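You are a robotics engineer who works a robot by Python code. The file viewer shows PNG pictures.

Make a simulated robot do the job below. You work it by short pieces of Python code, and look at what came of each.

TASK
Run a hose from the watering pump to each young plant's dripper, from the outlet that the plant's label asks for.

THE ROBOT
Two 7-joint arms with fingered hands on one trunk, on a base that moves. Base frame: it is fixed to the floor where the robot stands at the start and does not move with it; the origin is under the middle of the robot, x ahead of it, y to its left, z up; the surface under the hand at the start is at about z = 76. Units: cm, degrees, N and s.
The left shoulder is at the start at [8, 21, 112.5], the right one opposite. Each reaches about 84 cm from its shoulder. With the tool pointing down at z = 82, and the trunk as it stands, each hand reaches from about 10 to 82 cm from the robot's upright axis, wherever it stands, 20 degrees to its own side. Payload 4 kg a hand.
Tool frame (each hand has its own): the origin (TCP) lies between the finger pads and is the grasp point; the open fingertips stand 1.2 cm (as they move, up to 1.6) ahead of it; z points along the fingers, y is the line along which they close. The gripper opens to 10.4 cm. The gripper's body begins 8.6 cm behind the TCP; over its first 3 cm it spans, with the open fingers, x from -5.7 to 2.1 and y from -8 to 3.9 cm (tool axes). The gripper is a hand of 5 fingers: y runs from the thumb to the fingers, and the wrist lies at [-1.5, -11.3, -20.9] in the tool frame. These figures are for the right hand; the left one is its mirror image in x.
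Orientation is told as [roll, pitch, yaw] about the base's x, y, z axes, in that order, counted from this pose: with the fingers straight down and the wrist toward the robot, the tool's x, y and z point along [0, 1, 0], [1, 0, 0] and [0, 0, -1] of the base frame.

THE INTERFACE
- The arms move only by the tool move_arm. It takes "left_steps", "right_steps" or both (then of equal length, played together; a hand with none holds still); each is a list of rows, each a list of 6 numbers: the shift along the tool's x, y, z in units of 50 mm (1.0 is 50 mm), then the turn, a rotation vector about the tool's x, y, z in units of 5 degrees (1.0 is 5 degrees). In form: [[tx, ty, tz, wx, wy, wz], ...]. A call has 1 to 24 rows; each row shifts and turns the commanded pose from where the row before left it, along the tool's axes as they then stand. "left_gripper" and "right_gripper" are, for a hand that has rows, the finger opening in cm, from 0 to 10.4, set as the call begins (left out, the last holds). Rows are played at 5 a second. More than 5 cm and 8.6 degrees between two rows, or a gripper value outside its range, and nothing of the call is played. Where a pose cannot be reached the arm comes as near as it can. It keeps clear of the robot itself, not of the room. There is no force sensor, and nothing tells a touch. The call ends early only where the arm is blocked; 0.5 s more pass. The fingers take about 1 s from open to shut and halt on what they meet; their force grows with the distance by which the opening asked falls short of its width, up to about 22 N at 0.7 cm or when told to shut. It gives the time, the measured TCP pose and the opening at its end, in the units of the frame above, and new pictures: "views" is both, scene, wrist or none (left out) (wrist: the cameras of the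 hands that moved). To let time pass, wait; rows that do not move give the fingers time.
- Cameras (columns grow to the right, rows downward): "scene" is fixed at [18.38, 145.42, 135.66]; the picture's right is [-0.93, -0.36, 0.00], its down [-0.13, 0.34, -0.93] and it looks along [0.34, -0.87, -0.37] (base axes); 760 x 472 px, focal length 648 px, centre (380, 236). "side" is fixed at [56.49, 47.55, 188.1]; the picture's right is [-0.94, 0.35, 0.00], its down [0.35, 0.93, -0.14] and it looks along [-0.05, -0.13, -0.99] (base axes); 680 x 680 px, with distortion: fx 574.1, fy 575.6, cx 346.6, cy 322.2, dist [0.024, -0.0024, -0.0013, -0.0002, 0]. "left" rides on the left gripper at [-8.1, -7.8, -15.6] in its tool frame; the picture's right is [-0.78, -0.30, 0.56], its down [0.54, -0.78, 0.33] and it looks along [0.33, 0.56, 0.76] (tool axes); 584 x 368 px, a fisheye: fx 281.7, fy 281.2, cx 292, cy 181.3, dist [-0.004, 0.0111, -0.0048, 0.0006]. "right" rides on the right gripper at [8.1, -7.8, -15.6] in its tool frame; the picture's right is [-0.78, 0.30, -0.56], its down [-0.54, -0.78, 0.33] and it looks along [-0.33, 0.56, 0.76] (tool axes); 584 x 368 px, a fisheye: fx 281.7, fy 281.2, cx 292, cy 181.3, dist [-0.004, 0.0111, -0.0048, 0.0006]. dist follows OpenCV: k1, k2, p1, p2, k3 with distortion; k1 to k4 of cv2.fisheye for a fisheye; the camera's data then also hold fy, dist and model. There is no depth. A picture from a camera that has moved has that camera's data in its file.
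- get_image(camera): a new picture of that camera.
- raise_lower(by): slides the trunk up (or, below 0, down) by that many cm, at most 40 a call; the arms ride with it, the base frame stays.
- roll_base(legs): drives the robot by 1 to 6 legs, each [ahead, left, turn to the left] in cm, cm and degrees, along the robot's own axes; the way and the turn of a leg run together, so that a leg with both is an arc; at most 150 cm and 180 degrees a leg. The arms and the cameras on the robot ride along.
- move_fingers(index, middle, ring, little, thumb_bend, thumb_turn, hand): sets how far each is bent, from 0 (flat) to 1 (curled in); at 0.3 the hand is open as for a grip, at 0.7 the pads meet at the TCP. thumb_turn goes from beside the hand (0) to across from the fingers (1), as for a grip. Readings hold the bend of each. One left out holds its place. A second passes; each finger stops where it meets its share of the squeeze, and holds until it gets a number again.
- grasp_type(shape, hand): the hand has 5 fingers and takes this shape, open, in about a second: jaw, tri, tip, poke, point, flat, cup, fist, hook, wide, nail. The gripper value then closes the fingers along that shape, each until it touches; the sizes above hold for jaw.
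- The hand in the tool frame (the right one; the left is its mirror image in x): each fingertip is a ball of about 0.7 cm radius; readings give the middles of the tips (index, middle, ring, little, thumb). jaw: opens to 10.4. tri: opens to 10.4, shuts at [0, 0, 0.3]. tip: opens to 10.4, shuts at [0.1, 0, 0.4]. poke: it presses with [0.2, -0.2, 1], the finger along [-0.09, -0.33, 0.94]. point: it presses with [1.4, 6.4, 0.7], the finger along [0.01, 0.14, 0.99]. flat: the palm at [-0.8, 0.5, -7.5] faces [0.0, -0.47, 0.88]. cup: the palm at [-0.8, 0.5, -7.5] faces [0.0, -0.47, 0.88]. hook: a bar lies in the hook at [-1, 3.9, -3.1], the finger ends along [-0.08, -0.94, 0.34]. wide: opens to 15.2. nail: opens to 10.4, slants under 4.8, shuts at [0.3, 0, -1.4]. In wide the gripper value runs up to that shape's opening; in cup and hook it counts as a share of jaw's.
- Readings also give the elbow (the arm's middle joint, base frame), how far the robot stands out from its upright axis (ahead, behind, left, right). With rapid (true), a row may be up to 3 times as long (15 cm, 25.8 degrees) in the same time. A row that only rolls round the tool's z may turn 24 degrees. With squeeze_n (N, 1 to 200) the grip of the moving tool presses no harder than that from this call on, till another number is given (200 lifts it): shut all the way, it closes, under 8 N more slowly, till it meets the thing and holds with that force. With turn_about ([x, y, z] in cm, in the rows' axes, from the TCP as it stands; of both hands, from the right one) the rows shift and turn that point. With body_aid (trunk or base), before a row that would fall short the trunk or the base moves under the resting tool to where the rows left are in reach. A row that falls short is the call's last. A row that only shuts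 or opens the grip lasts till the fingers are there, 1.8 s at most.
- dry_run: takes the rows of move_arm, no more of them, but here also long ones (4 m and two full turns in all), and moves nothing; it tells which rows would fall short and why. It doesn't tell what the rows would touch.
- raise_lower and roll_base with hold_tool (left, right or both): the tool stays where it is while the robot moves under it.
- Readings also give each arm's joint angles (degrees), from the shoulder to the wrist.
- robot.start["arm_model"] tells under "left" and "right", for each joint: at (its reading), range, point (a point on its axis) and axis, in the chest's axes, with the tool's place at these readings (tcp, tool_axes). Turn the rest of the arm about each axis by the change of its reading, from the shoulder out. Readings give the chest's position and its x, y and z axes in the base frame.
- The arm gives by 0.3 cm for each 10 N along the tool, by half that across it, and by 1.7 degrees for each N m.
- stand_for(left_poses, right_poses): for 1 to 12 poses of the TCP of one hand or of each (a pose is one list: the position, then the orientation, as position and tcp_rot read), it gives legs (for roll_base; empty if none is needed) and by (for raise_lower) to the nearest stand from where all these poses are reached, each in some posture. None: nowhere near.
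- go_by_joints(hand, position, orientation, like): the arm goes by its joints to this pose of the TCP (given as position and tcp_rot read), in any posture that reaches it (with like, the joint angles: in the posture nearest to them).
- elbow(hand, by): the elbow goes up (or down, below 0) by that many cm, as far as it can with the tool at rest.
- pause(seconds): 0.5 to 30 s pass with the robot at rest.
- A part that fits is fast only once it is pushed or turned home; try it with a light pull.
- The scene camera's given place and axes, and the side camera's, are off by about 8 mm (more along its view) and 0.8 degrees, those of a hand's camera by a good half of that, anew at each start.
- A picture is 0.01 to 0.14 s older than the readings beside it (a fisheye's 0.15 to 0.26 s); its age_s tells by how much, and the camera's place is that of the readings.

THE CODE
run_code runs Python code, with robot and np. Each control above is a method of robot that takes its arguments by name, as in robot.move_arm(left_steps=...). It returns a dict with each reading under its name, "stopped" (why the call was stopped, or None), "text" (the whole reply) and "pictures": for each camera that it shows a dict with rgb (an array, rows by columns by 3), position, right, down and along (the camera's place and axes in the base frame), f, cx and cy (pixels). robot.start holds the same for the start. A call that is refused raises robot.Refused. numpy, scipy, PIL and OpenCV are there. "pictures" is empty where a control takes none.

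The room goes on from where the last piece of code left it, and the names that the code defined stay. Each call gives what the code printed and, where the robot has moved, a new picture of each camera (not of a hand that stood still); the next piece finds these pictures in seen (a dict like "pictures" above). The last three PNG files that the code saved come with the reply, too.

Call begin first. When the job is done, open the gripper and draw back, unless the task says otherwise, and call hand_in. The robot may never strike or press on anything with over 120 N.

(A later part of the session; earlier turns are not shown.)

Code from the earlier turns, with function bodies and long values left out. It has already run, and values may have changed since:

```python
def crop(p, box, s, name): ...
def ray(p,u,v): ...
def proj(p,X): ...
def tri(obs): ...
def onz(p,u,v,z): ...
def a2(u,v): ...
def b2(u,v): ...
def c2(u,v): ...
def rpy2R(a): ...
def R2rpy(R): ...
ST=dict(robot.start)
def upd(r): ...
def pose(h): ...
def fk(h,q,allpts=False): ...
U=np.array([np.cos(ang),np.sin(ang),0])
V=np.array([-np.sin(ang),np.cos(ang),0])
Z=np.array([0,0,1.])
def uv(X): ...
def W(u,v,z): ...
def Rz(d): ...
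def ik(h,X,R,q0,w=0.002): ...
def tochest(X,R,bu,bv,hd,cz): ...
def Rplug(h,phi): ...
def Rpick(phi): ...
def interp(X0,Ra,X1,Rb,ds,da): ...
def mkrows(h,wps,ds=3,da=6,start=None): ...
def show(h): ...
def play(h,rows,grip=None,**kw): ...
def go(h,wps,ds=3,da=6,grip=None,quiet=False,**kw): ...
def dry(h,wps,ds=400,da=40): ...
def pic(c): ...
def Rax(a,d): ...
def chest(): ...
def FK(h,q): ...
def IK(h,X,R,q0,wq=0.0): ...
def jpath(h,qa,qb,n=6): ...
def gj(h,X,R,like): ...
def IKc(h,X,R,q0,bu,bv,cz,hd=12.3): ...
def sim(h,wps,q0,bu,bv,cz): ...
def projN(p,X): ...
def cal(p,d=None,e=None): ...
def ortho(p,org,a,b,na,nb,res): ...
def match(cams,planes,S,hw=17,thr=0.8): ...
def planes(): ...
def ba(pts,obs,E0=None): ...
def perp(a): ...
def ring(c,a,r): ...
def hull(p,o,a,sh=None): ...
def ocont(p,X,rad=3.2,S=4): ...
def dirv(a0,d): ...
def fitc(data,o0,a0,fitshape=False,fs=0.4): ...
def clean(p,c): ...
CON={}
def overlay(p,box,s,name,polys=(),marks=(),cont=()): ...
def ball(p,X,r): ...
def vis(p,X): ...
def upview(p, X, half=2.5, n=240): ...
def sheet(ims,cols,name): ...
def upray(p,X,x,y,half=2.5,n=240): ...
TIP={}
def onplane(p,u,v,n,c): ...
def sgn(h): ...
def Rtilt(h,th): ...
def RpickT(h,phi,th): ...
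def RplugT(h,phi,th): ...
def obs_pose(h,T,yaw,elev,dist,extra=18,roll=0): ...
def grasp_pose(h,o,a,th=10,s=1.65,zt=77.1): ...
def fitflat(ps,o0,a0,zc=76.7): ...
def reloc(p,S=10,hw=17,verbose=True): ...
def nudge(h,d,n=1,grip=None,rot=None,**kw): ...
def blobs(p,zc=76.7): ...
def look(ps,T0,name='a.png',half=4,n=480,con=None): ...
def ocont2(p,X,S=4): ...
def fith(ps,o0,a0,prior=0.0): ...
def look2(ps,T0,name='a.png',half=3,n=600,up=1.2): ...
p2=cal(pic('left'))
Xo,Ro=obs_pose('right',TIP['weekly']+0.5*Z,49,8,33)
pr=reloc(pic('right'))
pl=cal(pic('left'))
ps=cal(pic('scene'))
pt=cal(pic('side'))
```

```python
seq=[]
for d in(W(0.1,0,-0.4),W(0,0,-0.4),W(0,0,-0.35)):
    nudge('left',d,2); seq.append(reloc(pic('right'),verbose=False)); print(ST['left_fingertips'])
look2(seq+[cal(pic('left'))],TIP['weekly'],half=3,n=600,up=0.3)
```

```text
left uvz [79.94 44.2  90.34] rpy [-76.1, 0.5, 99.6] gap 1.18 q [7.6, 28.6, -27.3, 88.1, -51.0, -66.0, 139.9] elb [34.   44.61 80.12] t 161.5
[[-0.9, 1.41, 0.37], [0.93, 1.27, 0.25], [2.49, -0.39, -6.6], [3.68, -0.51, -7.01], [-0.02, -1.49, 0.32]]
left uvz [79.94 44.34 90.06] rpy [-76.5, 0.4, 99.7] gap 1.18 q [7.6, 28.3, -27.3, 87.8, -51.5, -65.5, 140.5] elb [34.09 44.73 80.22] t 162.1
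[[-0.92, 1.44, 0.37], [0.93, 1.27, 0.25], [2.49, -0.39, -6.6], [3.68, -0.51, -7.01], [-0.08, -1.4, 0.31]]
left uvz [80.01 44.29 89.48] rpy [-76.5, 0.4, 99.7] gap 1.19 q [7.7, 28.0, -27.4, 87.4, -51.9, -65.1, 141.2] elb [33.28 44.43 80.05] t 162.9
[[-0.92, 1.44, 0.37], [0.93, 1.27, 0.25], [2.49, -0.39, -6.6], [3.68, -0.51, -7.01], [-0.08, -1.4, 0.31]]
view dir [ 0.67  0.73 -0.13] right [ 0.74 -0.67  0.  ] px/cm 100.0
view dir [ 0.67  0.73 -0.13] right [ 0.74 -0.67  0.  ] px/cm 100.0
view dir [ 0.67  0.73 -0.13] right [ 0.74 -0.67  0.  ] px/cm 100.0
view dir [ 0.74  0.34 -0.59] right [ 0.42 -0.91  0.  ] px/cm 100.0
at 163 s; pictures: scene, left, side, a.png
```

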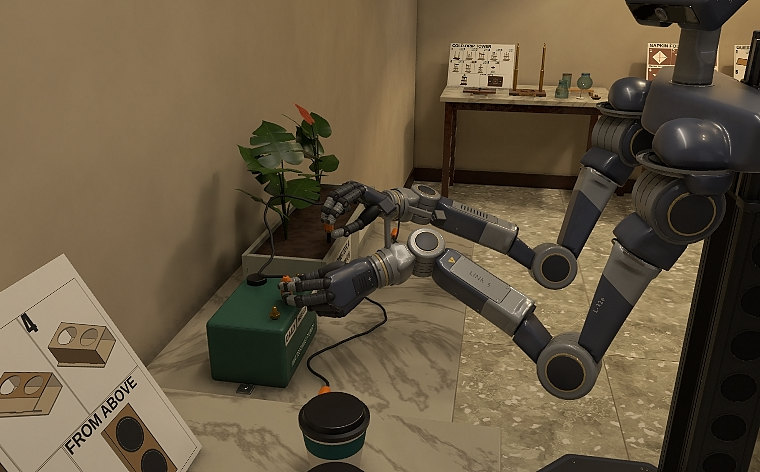

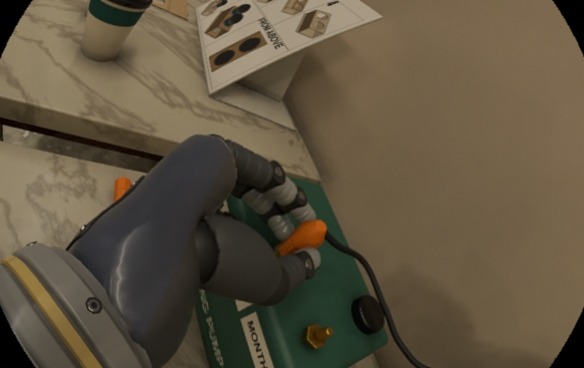

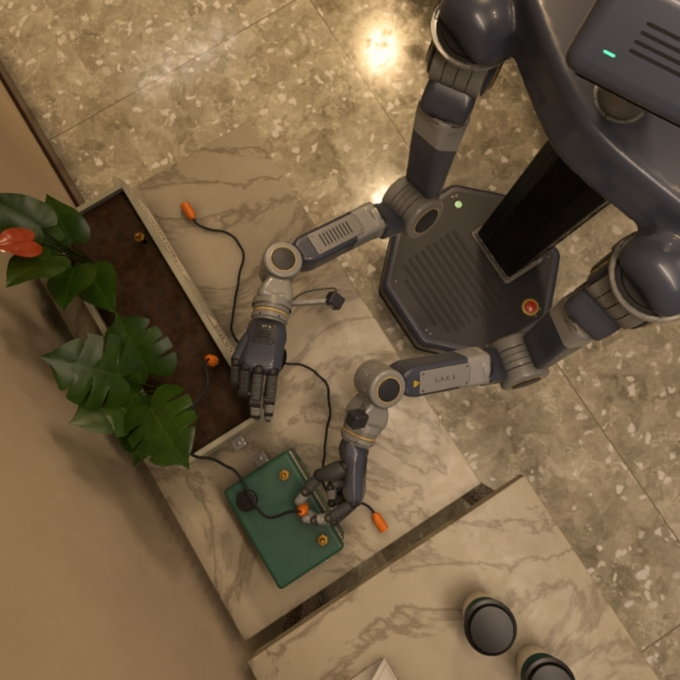

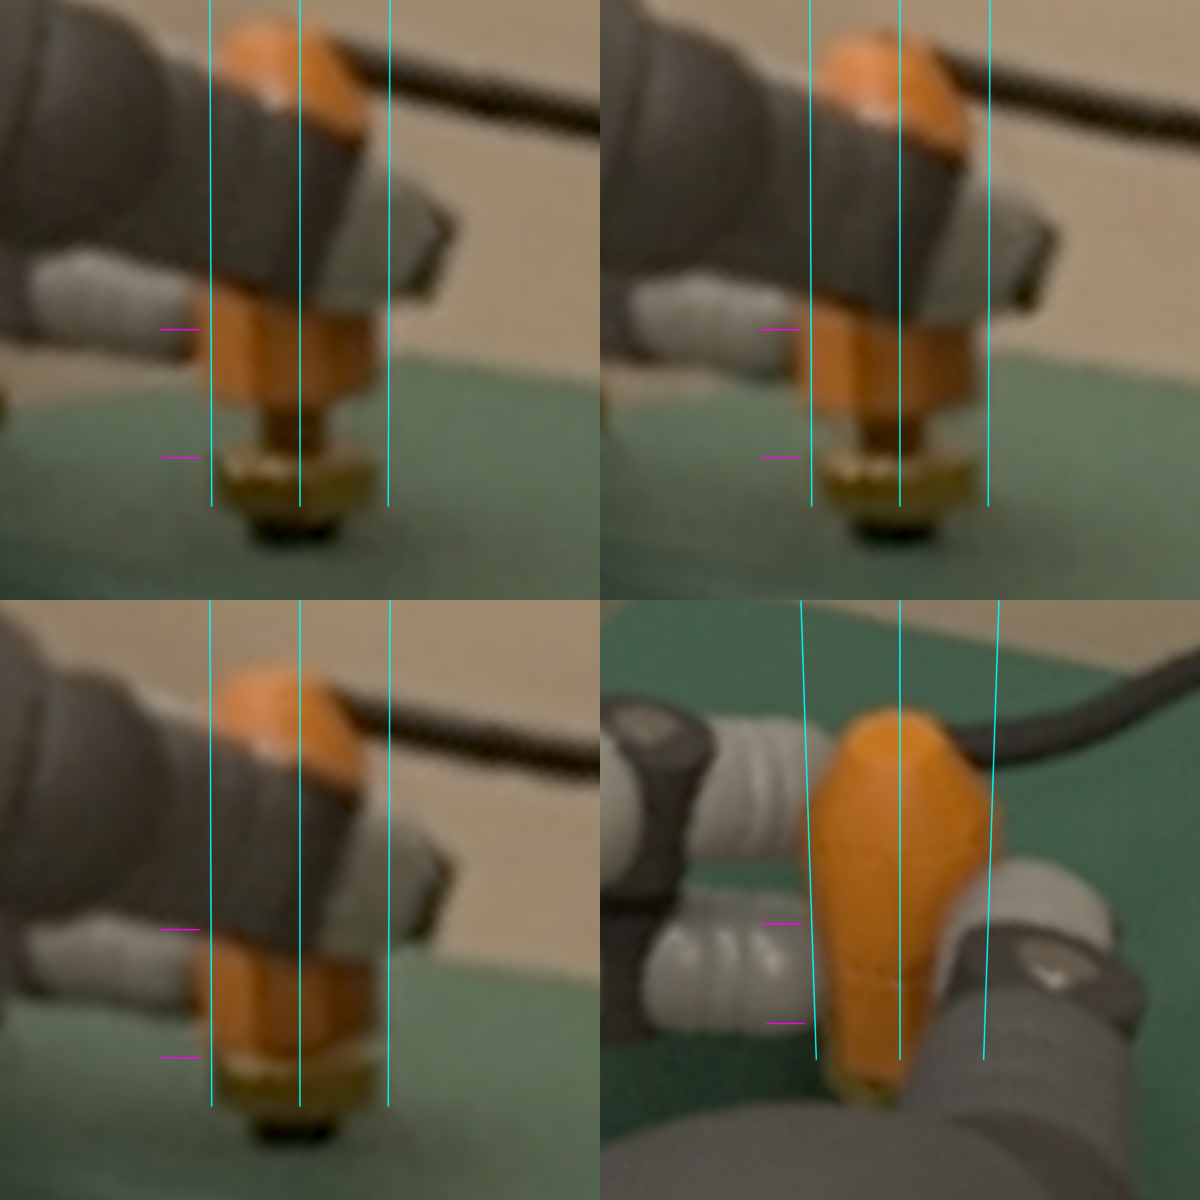

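```python
seq=[]
for d in(W(0.12,-0.06,-0.35),W(0.0,0,-0.2),W(0,0,0.85),W(0,0,0.45)):
    nudge('left',d,2); seq.append(reloc(pic('right'),verbose=False)); print(ST['left_fingertips'])
look2(seq,TIP['weekly'],half=3,n=600,up=0.3)
```

```text
left uvz [80.03 44.26 89.45] rpy [-76.6, 0.3, 99.8] gap 1.22 q [7.6, 28.0, -27.4, 87.0, -52.3, -64.9, 141.6] elb [33.28 44.43 80.05] t 163.4
[[-0.92, 1.44, 0.37], [1.05, 1.34, 0.26], [2.49, -0.39, -6.6], [3.68, -0.51, -7.01], [-0.11, -1.31, 0.38]]
left uvz [80.03 44.26 89.44] rpy [-76.7, 0.2, 99.6] gap 1.25 q [7.6, 27.9, -27.4, 86.9, -52.5, -64.6, 141.8] elb [33.28 44.43 80.05] t 164.3
[[-0.92, 1.39, 0.34], [1.05, 1.34, 0.26], [2.49, -0.39, -6.6], [3.68, -0.51, -7.01], [-0.11, -1.31, 0.38]]
left uvz [79.94 44.11 89.78] rpy [-76.0, 0.3, 99.7] gap 1.25 q [7.4, 28.4, -27.2, 87.4, -51.6, -65.5, 140.5] elb [33.85 44.32 80.09] t 165.0
[[-0.92, 1.39, 0.34], [1.05, 1.34, 0.26], [2.49, -0.39, -6.6], [3.68, -0.51, -7.01], [-0.01, -1.36, 0.29]]
left uvz [80.07 44.25 89.74] rpy [-75.5, 0.4, 99.7] gap 1.23 q [7.3, 28.6, -27.0, 87.6, -51.0, -66.0, 139.8] elb [34.05 44.29 80.52] t 165.5
[[-0.76, 1.38, 0.4], [1.05, 1.34, 0.26], [2.49, -0.39, -6.6], [3.68, -0.51, -7.01], [0.14, -1.36, 0.32]]
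view dir [ 0.67  0.73 -0.13] right [ 0.74 -0.67  0.  ] px/cm 100.0
view dir [ 0.67  0.73 -0.13] right [ 0.74 -0.67  0.  ] px/cm 100.0
view dir [ 0.67  0.73 -0.13] right [ 0.74 -0.67  0.  ] px/cm 100.0
view dir [ 0.67  0.73 -0.13] right [ 0.74 -0.67  0.  ] px/cm 100.0
at 166 s; pictures: scene, side, a.png
```

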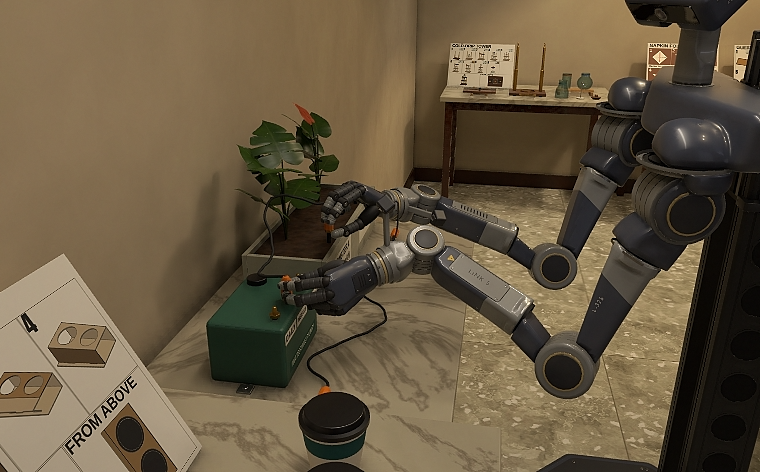

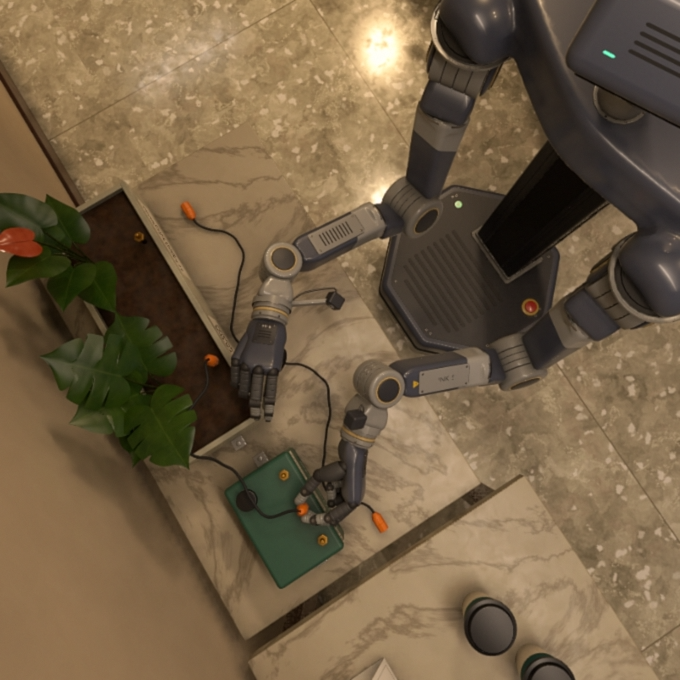

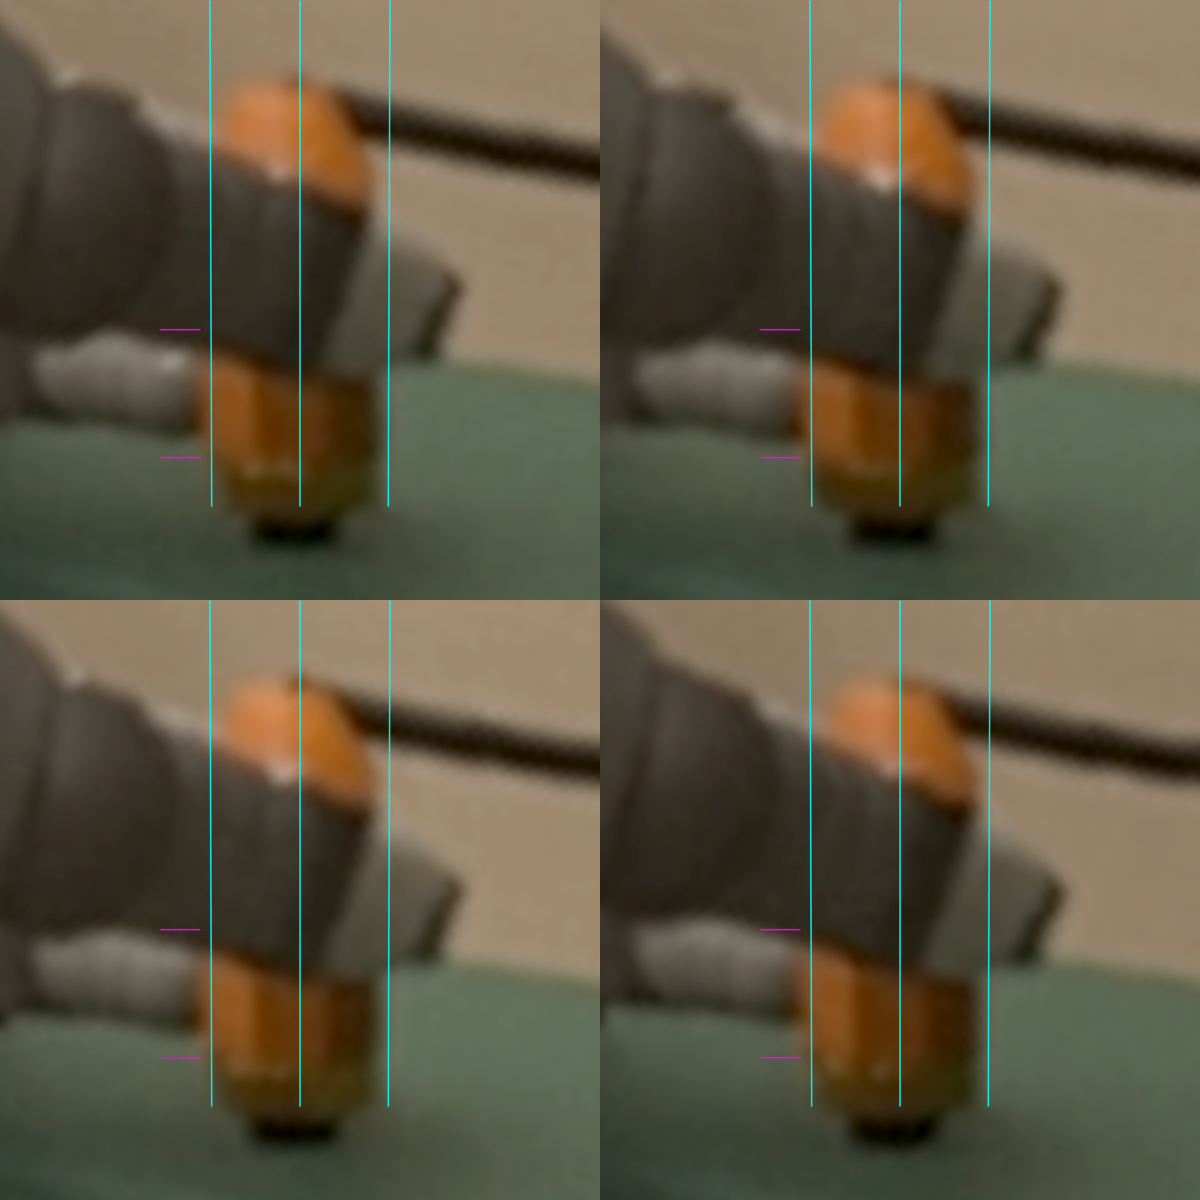

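```python
nudge('left',W(0,0,-0.3),1)
nudge('left',[0,0,0],1,grip=3.3)
X,R=pose('left')
nudge('left',-5*R[:,2],5)
pr=reloc(pic('right')); pl=cal(pic('left')); ps=cal(pic('scene'))
look2([pr,pl,ps],TIP['weekly'],half=3,n=600,up=0.3)
```

```text
left uvz [80.08 44.24 89.72] rpy [-75.8, 0.5, 99.8] gap 1.25 q [7.3, 28.5, -27.0, 87.5, -51.2, -65.8, 140.1] elb [34.05 44.29 80.52] t 166.1
left uvz [80.26 44.2  89.52] rpy [-75.8, 0.5, 99.6] gap 3.26 q [7.2, 28.5, -27.0, 87.1, -51.3, -65.6, 140.5] elb [34.05 44.29 80.52] t 167.6
left uvz [75.34 44.36 90.72] rpy [-75.6, 0.4, 99.7] gap 3.26 q [8.2, 21.3, -27.2, 99.2, -52.1, -68.4, 135.2] elb [30.5  44.24 79.05] t 169.0
reloc n 103 res 0.13 tcp true-read [-0.1   0.1  -0.07] rot [-0.04 -0.4  -0.19]
view dir [ 0.67  0.73 -0.13] right [ 0.74 -0.67  0.  ] px/cm 100.0
view dir [ 0.8   0.27 -0.54] right [ 0.32 -0.95  0.  ] px/cm 100.0
view dir [ 0.28 -0.86 -0.43] right [-0.95 -0.31  0.  ] px/cm 100.0
at 169 s; pictures: scene, left, side, a.png
```

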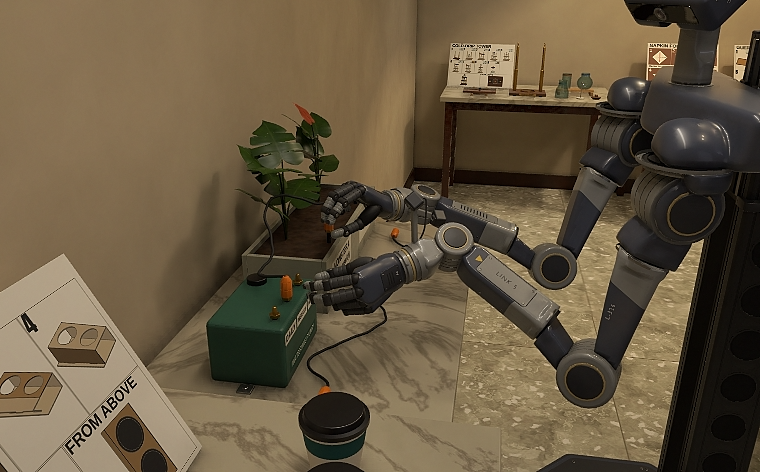

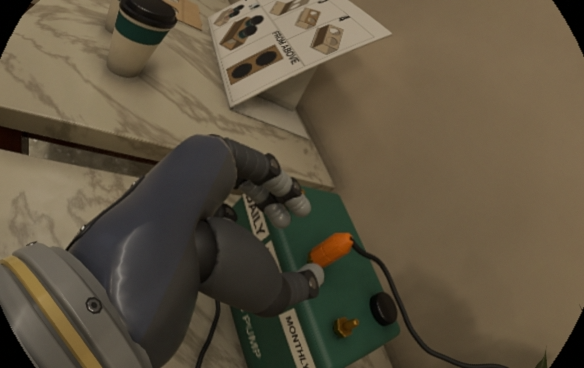

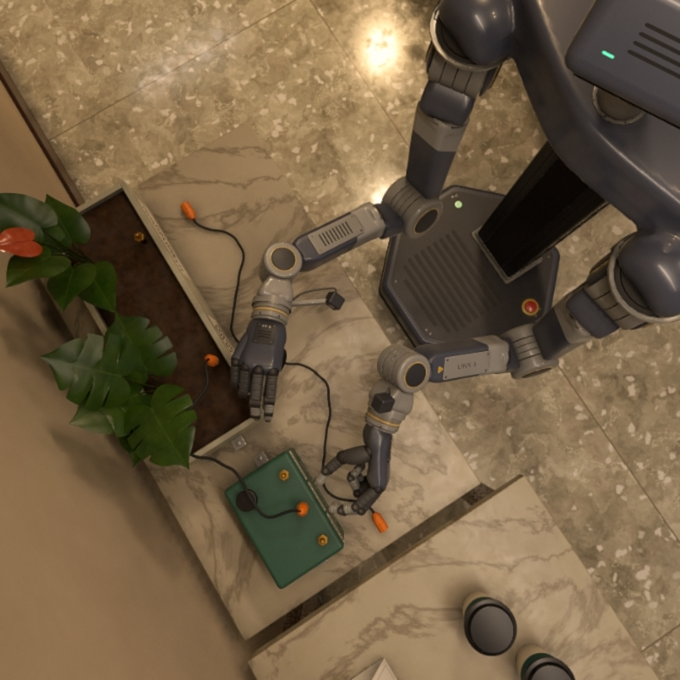

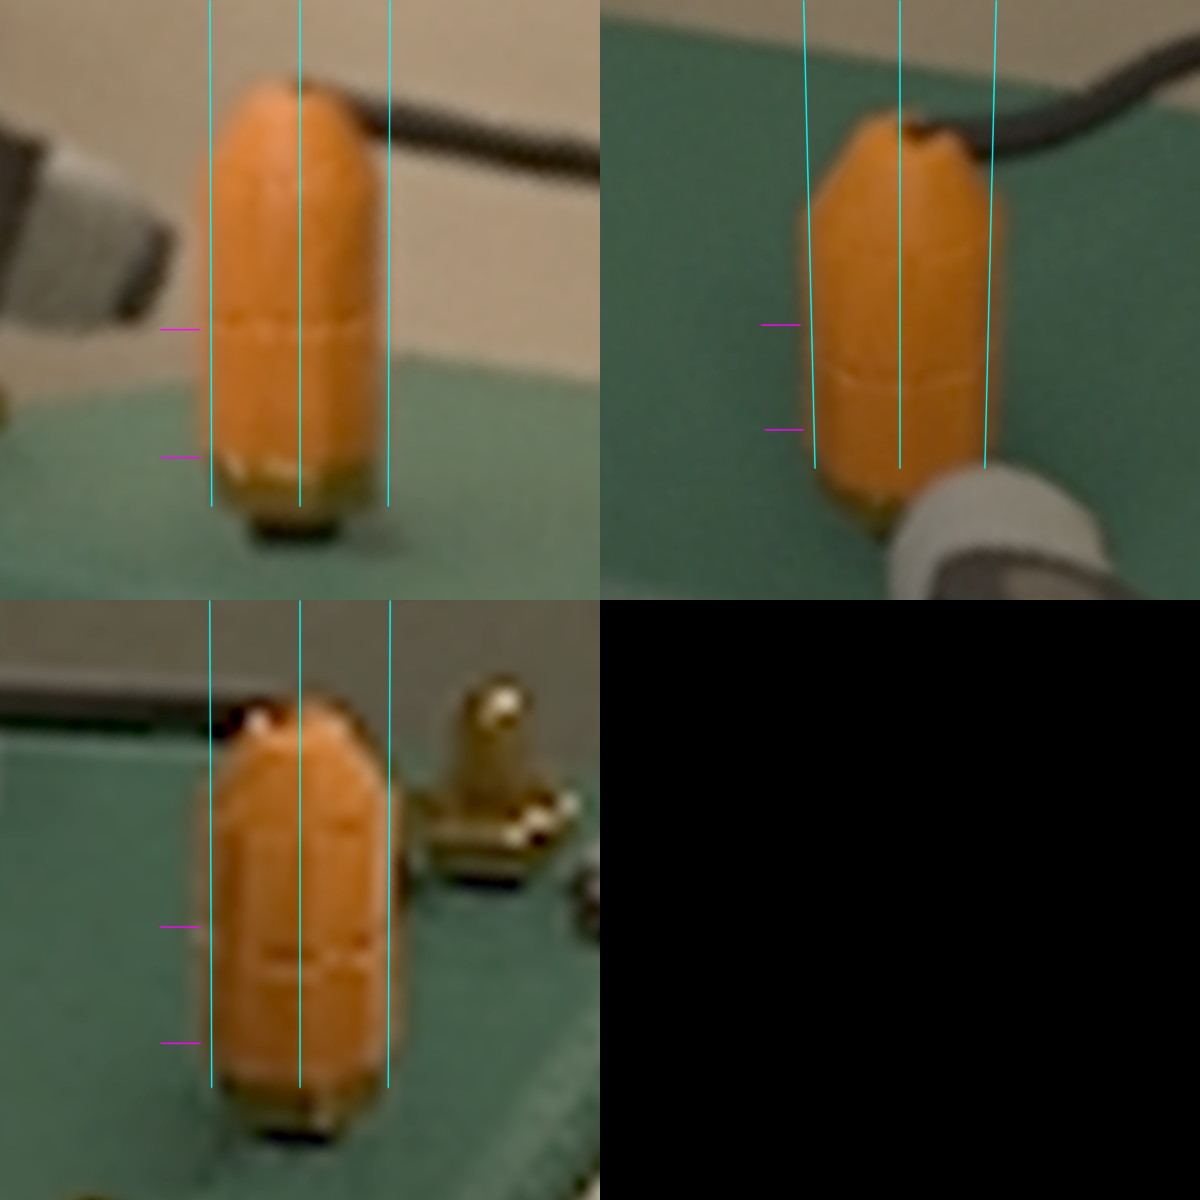

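```python
o,a=CON['LL']; o=np.r_[o[:2],76.7]
Xg,Rg=grasp_pose('left',o,-V,s=1.72,zt=77.2)
X,R=pose('left')
wl=[(W(72,48,94),R),(W(68,53,89),Rg),(Xg+4*Z,Rg)]
r=dry('left',wl+[(Xg,Rg)],10,10)
if 'every row' in r['text']:
    go('left',wl,ds=2,da=5)
    p=reloc(pic('left')); o,a,e=fitflat([p,cal(pic('side'))][:1],o,-V); print(uv(o),uv(a),e)
    X,R=p['tcp']
    overlay(p,(230,150,410,310),5,'a.png',[hull(p,o,a)[1]]+[ball(p,X+R@np.array(ST['left_fingertips'][i]),0.7) for i in(0,1,4)])
```

```text
every row is in reach
left fingertips at the last pose, as now bent (base frame): [[60.9, 68.8, 76.7], [60.5, 70.5, 77.0], [57.4, 70.4, 83.1], [57.1, 71.3, 83.9], [56.0, 68.6, 76.9]]
left uvz [71.82 55.03 81.26] rpy [10.0, -0.1, 12.5] gap 3.26 q [41.7, 44.8, -38.9, 87.7, 19.7, -84.4, -0.4] elb [35.75 56.29 85.03] t 176.3
   err [0.08 0.05 0.06] [ 0.02 -0.1   0.2 ]
reloc n 98 res 0.14 tcp true-read [ 0.22  0.02 -0.12] rot [ 0.15 -0.02  0.09]
[71.72 56.9  76.7 ] [-0.01 -1.    0.  ] 0.2005668722851226
at 176 s; pictures: scene, left, side, a.png
```

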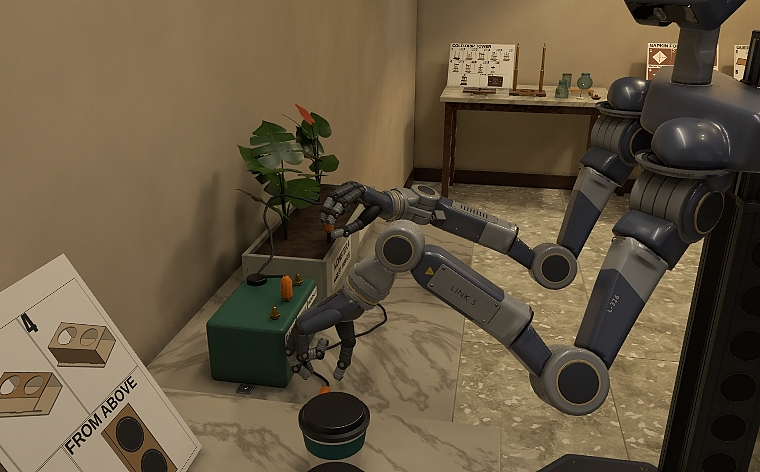

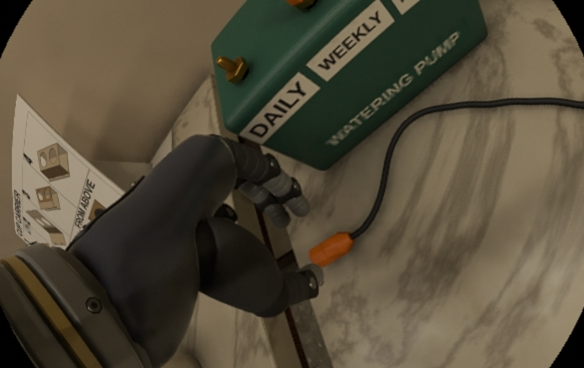

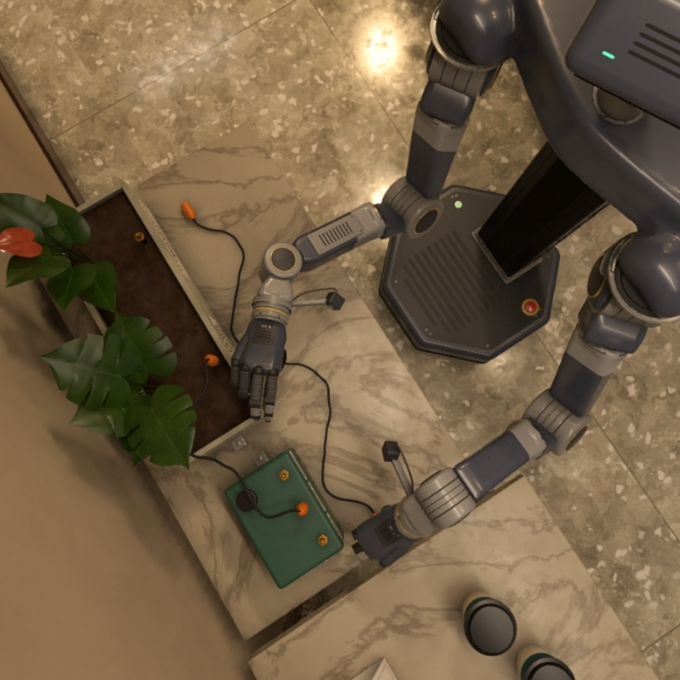

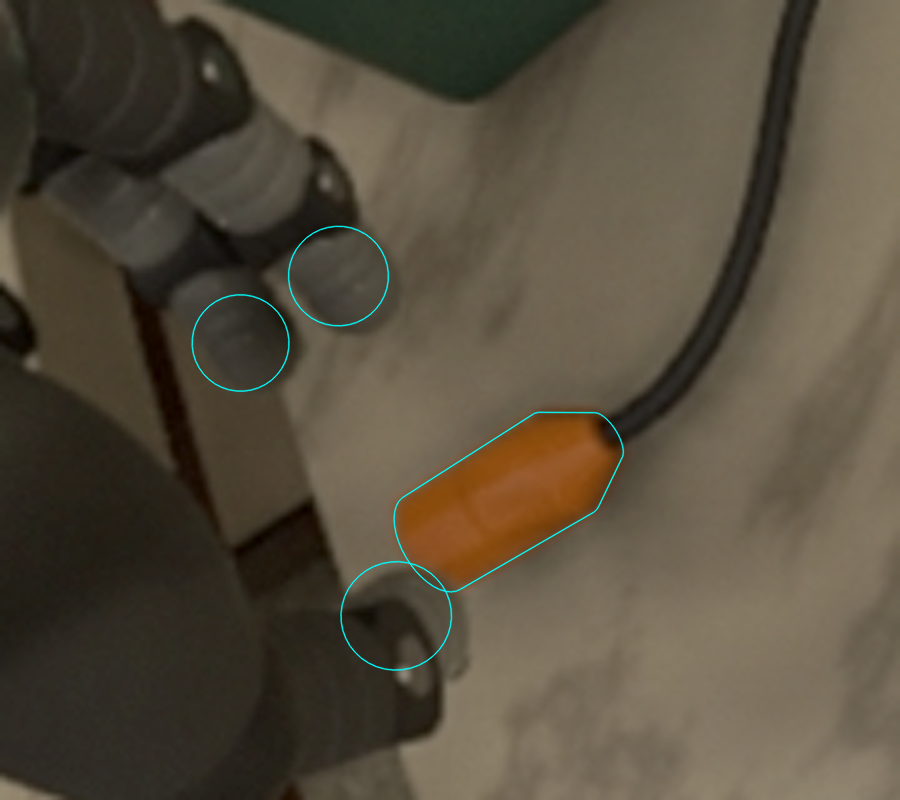

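```python
Xg,Rg=grasp_pose('left',o,a,s=1.72,zt=77.2)
Xg=Xg-0.12*U
go('left',[(Xg+1.2*Z,Rg)],ds=1)
go('left',[(Xg,Rg)],ds=0.4)
p=reloc(pic('left')); X,R=p['tcp']
print([uv(X+R@np.array(ST['left_fingertips'][i])) for i in(0,1,4)])
print('connector in tool',R.T@(o+1.72*a-X),R.T@a)
overlay(p,(230,150,410,310),5,'a.png',[hull(p,o,a)[1]]+[ball(p,X+R@np.array(ST['left_fingertips'][i]),0.7) for i in(0,1,4)])
```

```text
left uvz [71.73 55.12 78.46] rpy [9.8, 0.0, 11.5] gap 3.26 q [42.6, 41.4, -39.6, 86.6, 18.9, -80.5, -2.4] elb [34.18 55.68 83.95] t 177.9
   err [0.16 0.   0.06] [-0.2  -0.04 -0.05]
left uvz [71.56 55.22 77.34] rpy [10.2, -0.2, 11.4] gap 3.31 q [43.0, 39.8, -40.1, 86.5, 17.7, -78.8, -2.8] elb [33.71 55.15 83.5 ] t 179.1
   err [-0.02  0.1   0.14] [ 0.24 -0.16 -0.15]
reloc n 52 res 0.14 tcp true-read [ 0.1   0.08 -0.03] rot [-0.21 -0.2  -0.01]
[array([73.96, 54.42, 76.75]), array([73.91, 56.2 , 77.08]), array([69.15, 55.31, 76.99])]
connector in tool [-0.22  0.04  0.58] [-0.98  0.   -0.17]
at 179 s; pictures: scene, left, side, a.png
```

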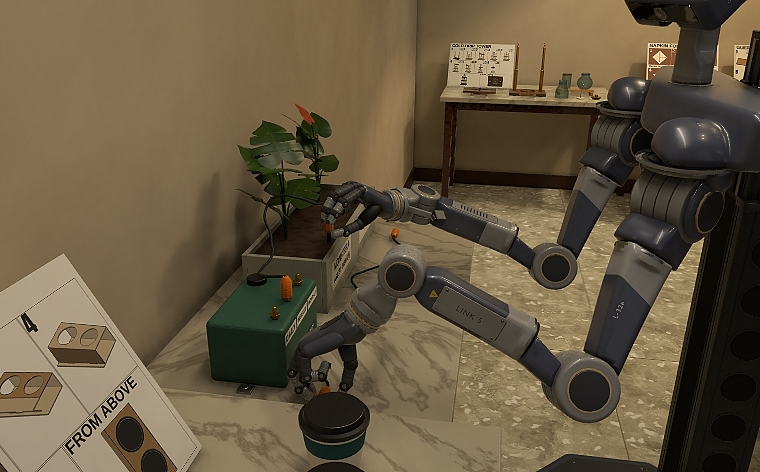

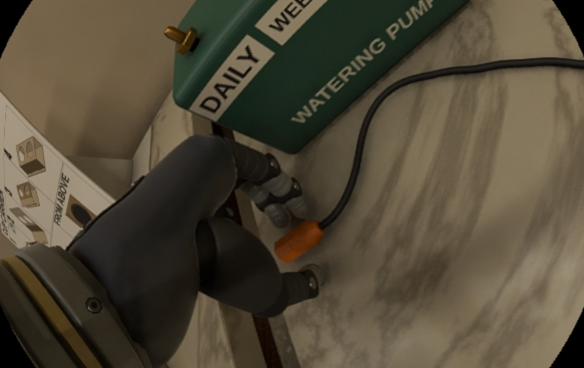

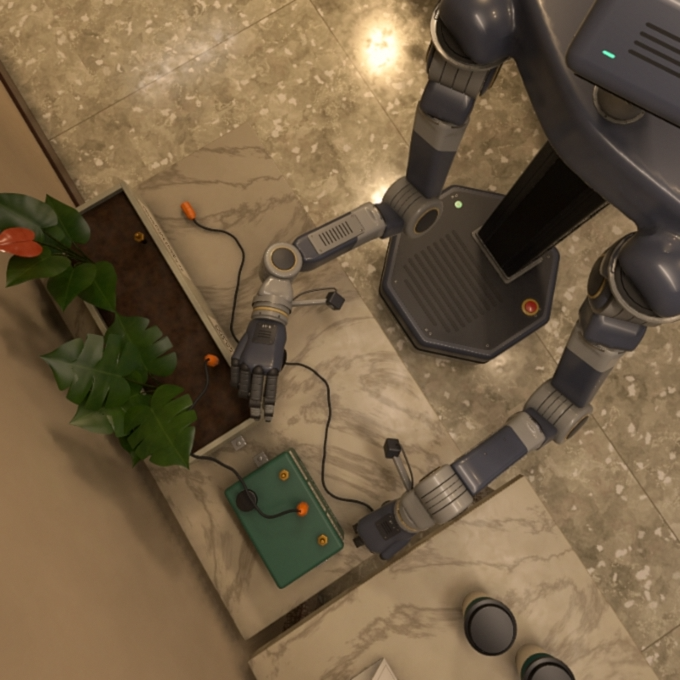

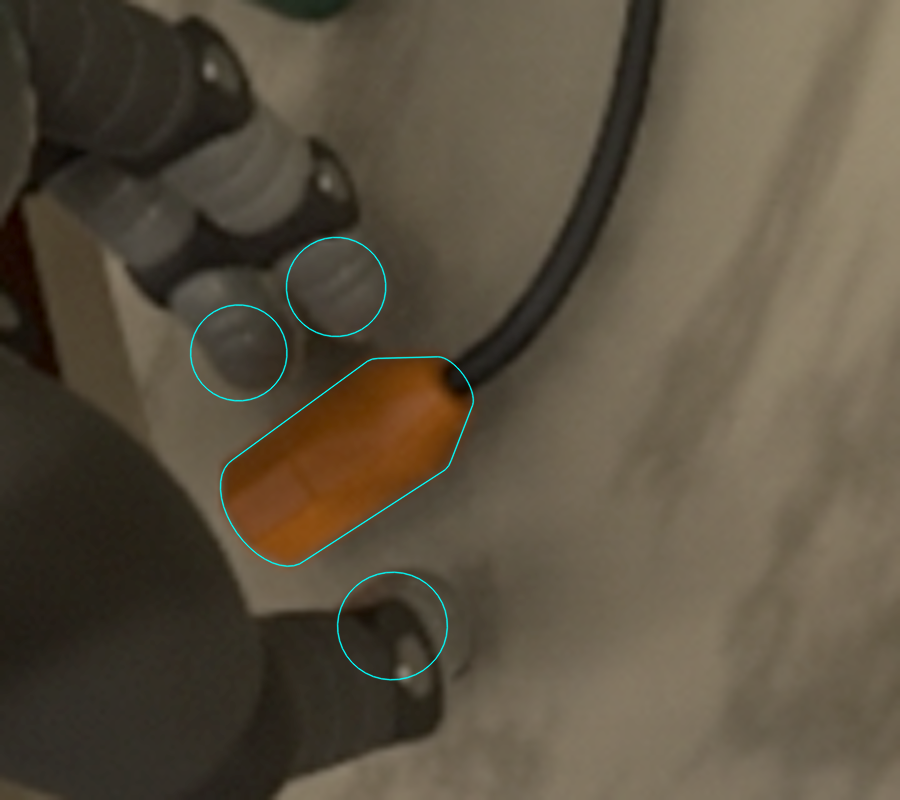

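```python
nudge('left',[0,0,0],grip=0.0,squeeze_n=22)
p1=cal(pic('left'))
nudge('left',4*Z-1*U,5)
upd(robot.pause(seconds=1))
print(ST['left_fingertips'],ST['left_finger_gap'])
p2b=cal(pic('left'))
sheet([overlay(p,(240,160,360,310),4,None) for p in(p2,p1,p2b)],3,'a.png')
Xl,Rl=pose('left')
Rq=RplugT('left',-3,14)
wl=[(W(68.5,53,85),Rl),(W(72.5,51,94),Rq)]
r=dry('left',wl+[(W(80.3,50.4,93),Rq),(W(80.3,50.4,89),Rq)],10,10)
```

```text
left uvz [71.61 55.23 77.38] rpy [10.3, -0.4, 11.4] gap 1.35 q [43.0, 39.7, -40.1, 86.6, 17.7, -78.6, -2.8] elb [33.71 55.15 83.5 ] t 180.4
left uvz [70.44 55.19 81.09] rpy [10.3, 0.0, 11.4] gap 1.25 q [42.9, 42.8, -38.4, 90.8, 19.5, -85.8, -2.3] elb [34.59 56.24 84.77] t 181.9
[[-0.97, 1.41, 0.34], [0.87, 1.39, 0.37], [2.44, -0.36, -6.43], [3.69, -0.45, -7.09], [-0.09, -1.4, 0.35]] 1.25
every row is in reach
left fingertips at the last pose, as now bent (base frame): [[68.1, 67.8, 89.9], [67.6, 67.7, 88.1], [60.9, 64.8, 88.1], [60.1, 64.6, 87.1], [68.2, 65.0, 89.0]]
at 183 s; pictures: scene, left, side, a.png
```

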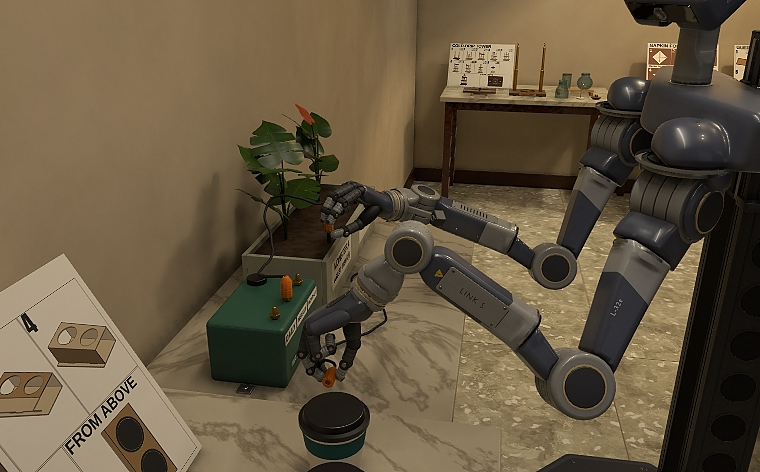

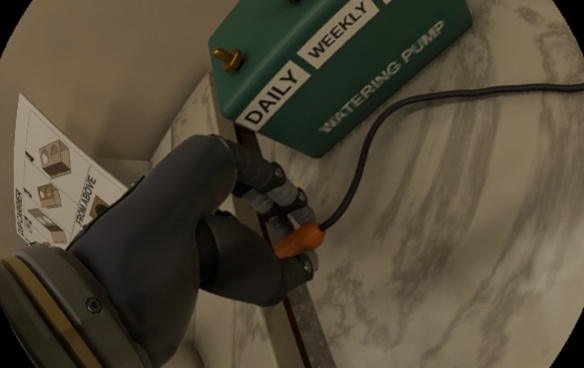

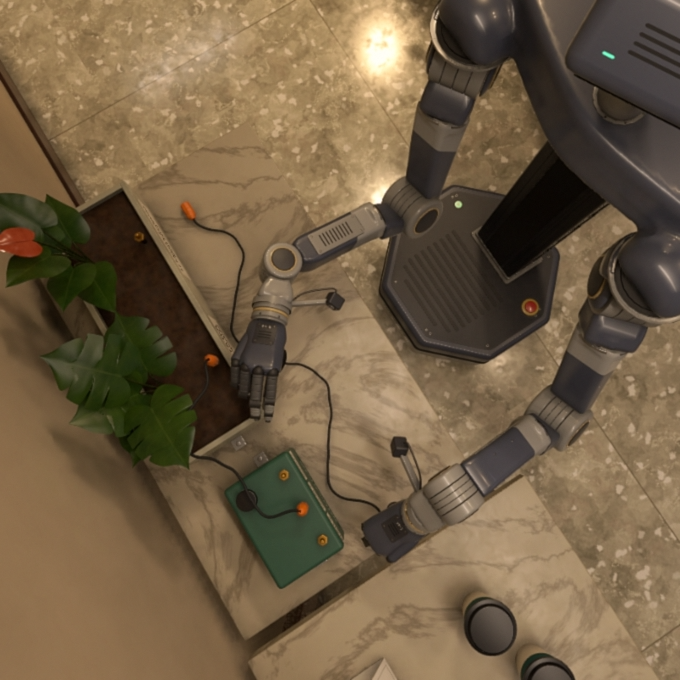

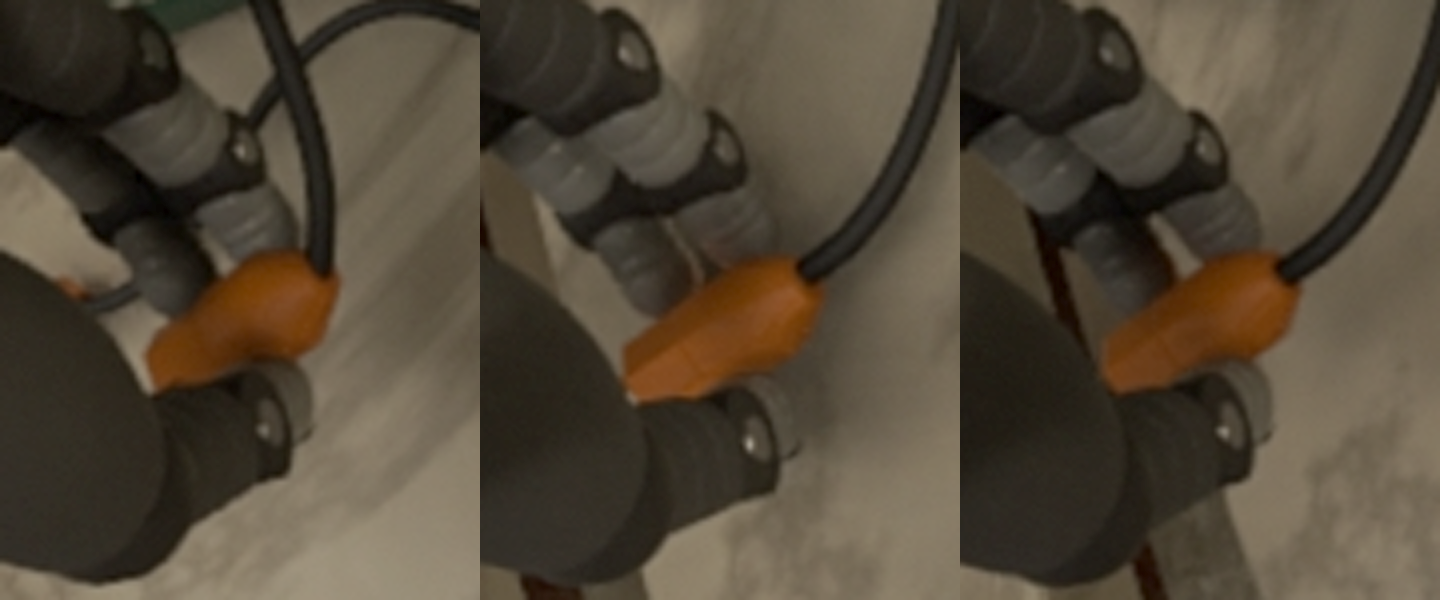

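```python
go('left',wl,ds=1.5,da=4)
go('left',[(TIP['daily']+W(-0.6,0.15,3.6),Rq)],ds=1)
Xo,Ro=obs_pose('right',TIP['daily']+0.5*Z,49,8,35); print(uv(Xo))
go('right',[(Xo,Ro)],ds=1.5)
pr=reloc(pic('right')); pl=cal(pic('left')); ps=cal(pic('scene')); pt=cal(pic('side'))
look2([pr,pl,ps,pt],TIP['daily'],half=4,n=600,up=1.8)
```

```text
left uvz [72.48 51.04 94.07] rpy [-76.2, 0.1, 99.1] gap 1.14 q [16.3, 17.4, -21.8, 110.1, -42.2, -62.6, 120.7] elb [28.03 44.64 78.54] t 191.3
   err [-0.02  0.04  0.07] [-0.07 -0.21 -0.2 ]
left uvz [79.98 50.45 92.67] rpy [-76.2, 0.1, 99.1] gap 1.14 q [14.3, 28.6, -22.9, 92.3, -43.5, -59.7, 129.3] elb [33.62 45.67 80.36] t 193.3
   err [-0.02 -0.07  0.08] [-0.07 -0.21 -0.2 ]
[75.42 32.06 94.53]
right uvz [75.46 32.19 94.49] rpy [-0.1, -64.2, 61.5] gap 2.1 q [-37.8, 34.6, 29.3, 79.0, 68.0, -41.0, -73.8] elb [33.17 10.16 81.72] t 194.5
   err [ 0.04  0.13 -0.04] [ 0.15 -0.13  0.11]
reloc n 90 res 0.15 tcp true-read [ 0.09  0.02 -0.1 ] rot [-0.11 -0.43 -0.  ]
view dir [ 0.66  0.75 -0.08] right [ 0.75 -0.66  0.  ] px/cm 75.0
view dir [ 0.71  0.32 -0.63] right [ 0.41 -0.91  0.  ] px/cm 75.0
view dir [ 0.3  -0.85 -0.44] right [-0.94 -0.33  0.  ] px/cm 75.0
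view dir [ 0.15  0.16 -0.98] right [ 0.72 -0.69  0.  ] px/cm 75.0
at 195 s; pictures: scene, right, left, side, a.png
```

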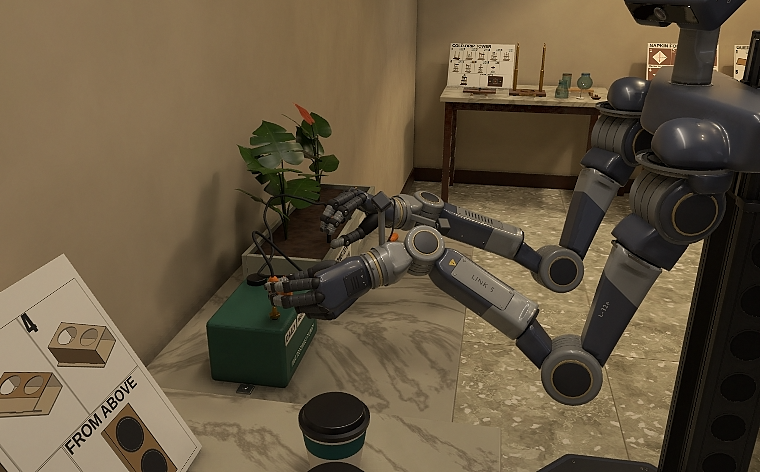

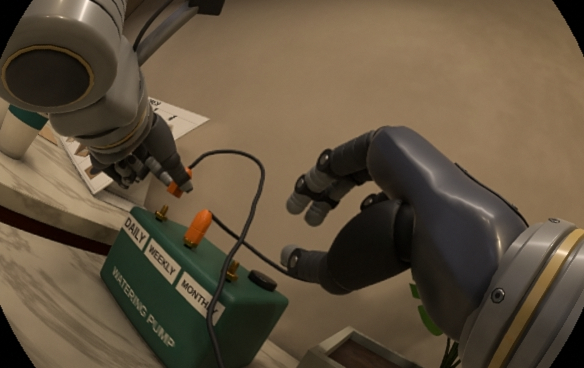

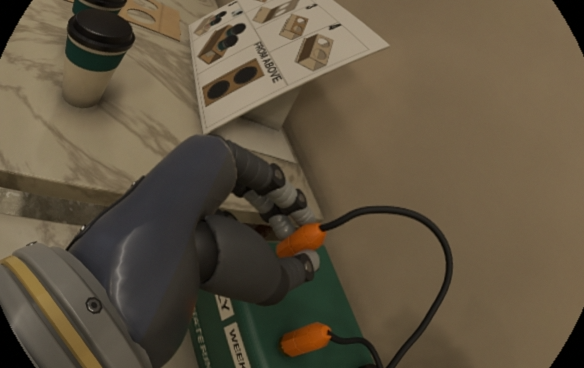

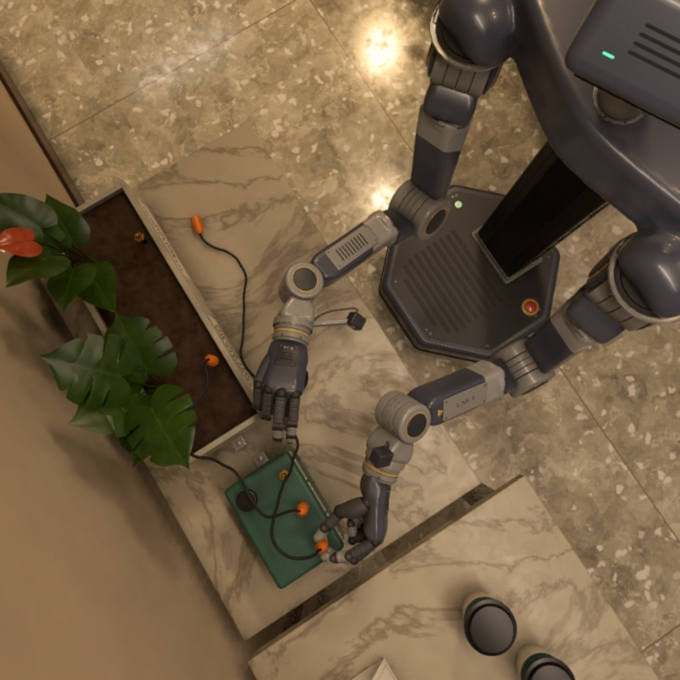

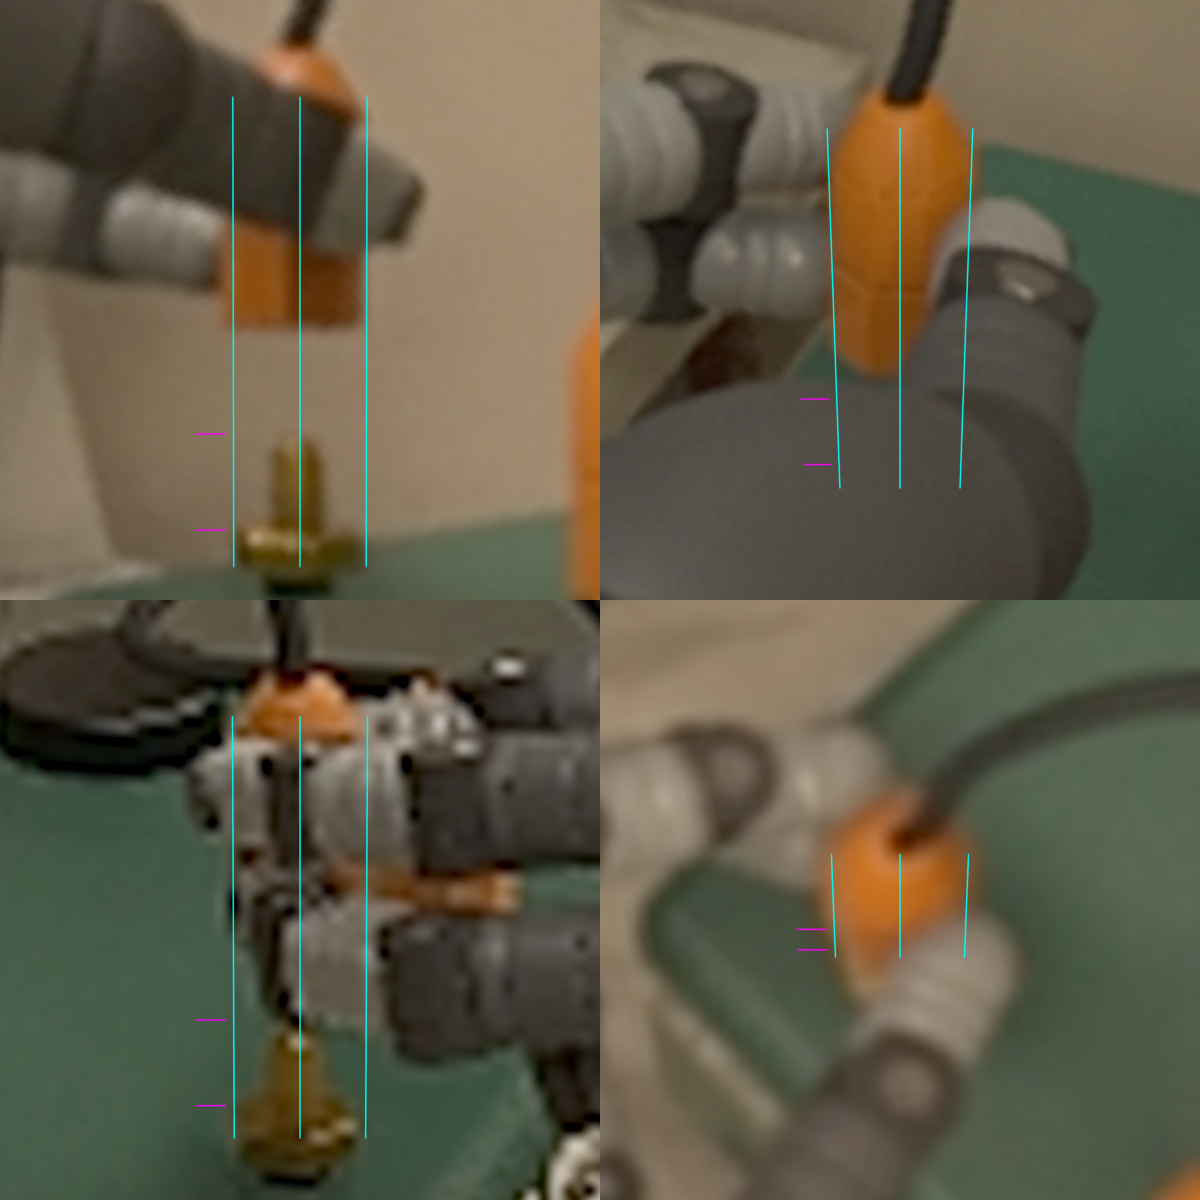

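```python
nudge('left',W(0.07,0.02,-1.1),4,rot=W(0,-1.5,0))
upd(robot.pause(seconds=0.5)); show('left')
pr=reloc(pic('right')); pl=cal(pic('left')); ps=cal(pic('scene')); pt=cal(pic('side'))
look2([pr,pl,ps,pt],TIP['daily'],half=3,n=600,up=1.2)
```

```text
left uvz [79.99 50.57 91.31] rpy [-77.3, -0.3, 99.4] gap 1.1 q [14.4, 26.9, -23.0, 90.9, -46.5, -57.1, 132.9] elb [32.5  45.63 80.09] t 195.7
left uvz [79.99 50.58 91.31] rpy [-77.3, -0.2, 99.4] gap 1.1 q [14.4, 26.9, -23.0, 90.9, -46.4, -57.1, 132.9] elb [32.5  45.63 80.09] t 196.2
reloc n 90 res 0.15 tcp true-read [ 0.03  0.21 -0.06] rot [-0.13 -0.4  -0.09]
view dir [ 0.66  0.74 -0.1 ] right [ 0.74 -0.67  0.  ] px/cm 100.0
view dir [ 0.73  0.32 -0.6 ] right [ 0.41 -0.91  0.  ] px/cm 100.0
view dir [ 0.3  -0.84 -0.45] right [-0.94 -0.33  0.  ] px/cm 100.0
view dir [ 0.15  0.16 -0.98] right [ 0.72 -0.69  0.  ] px/cm 100.0
at 196 s; pictures: scene, left, side, a.png
```

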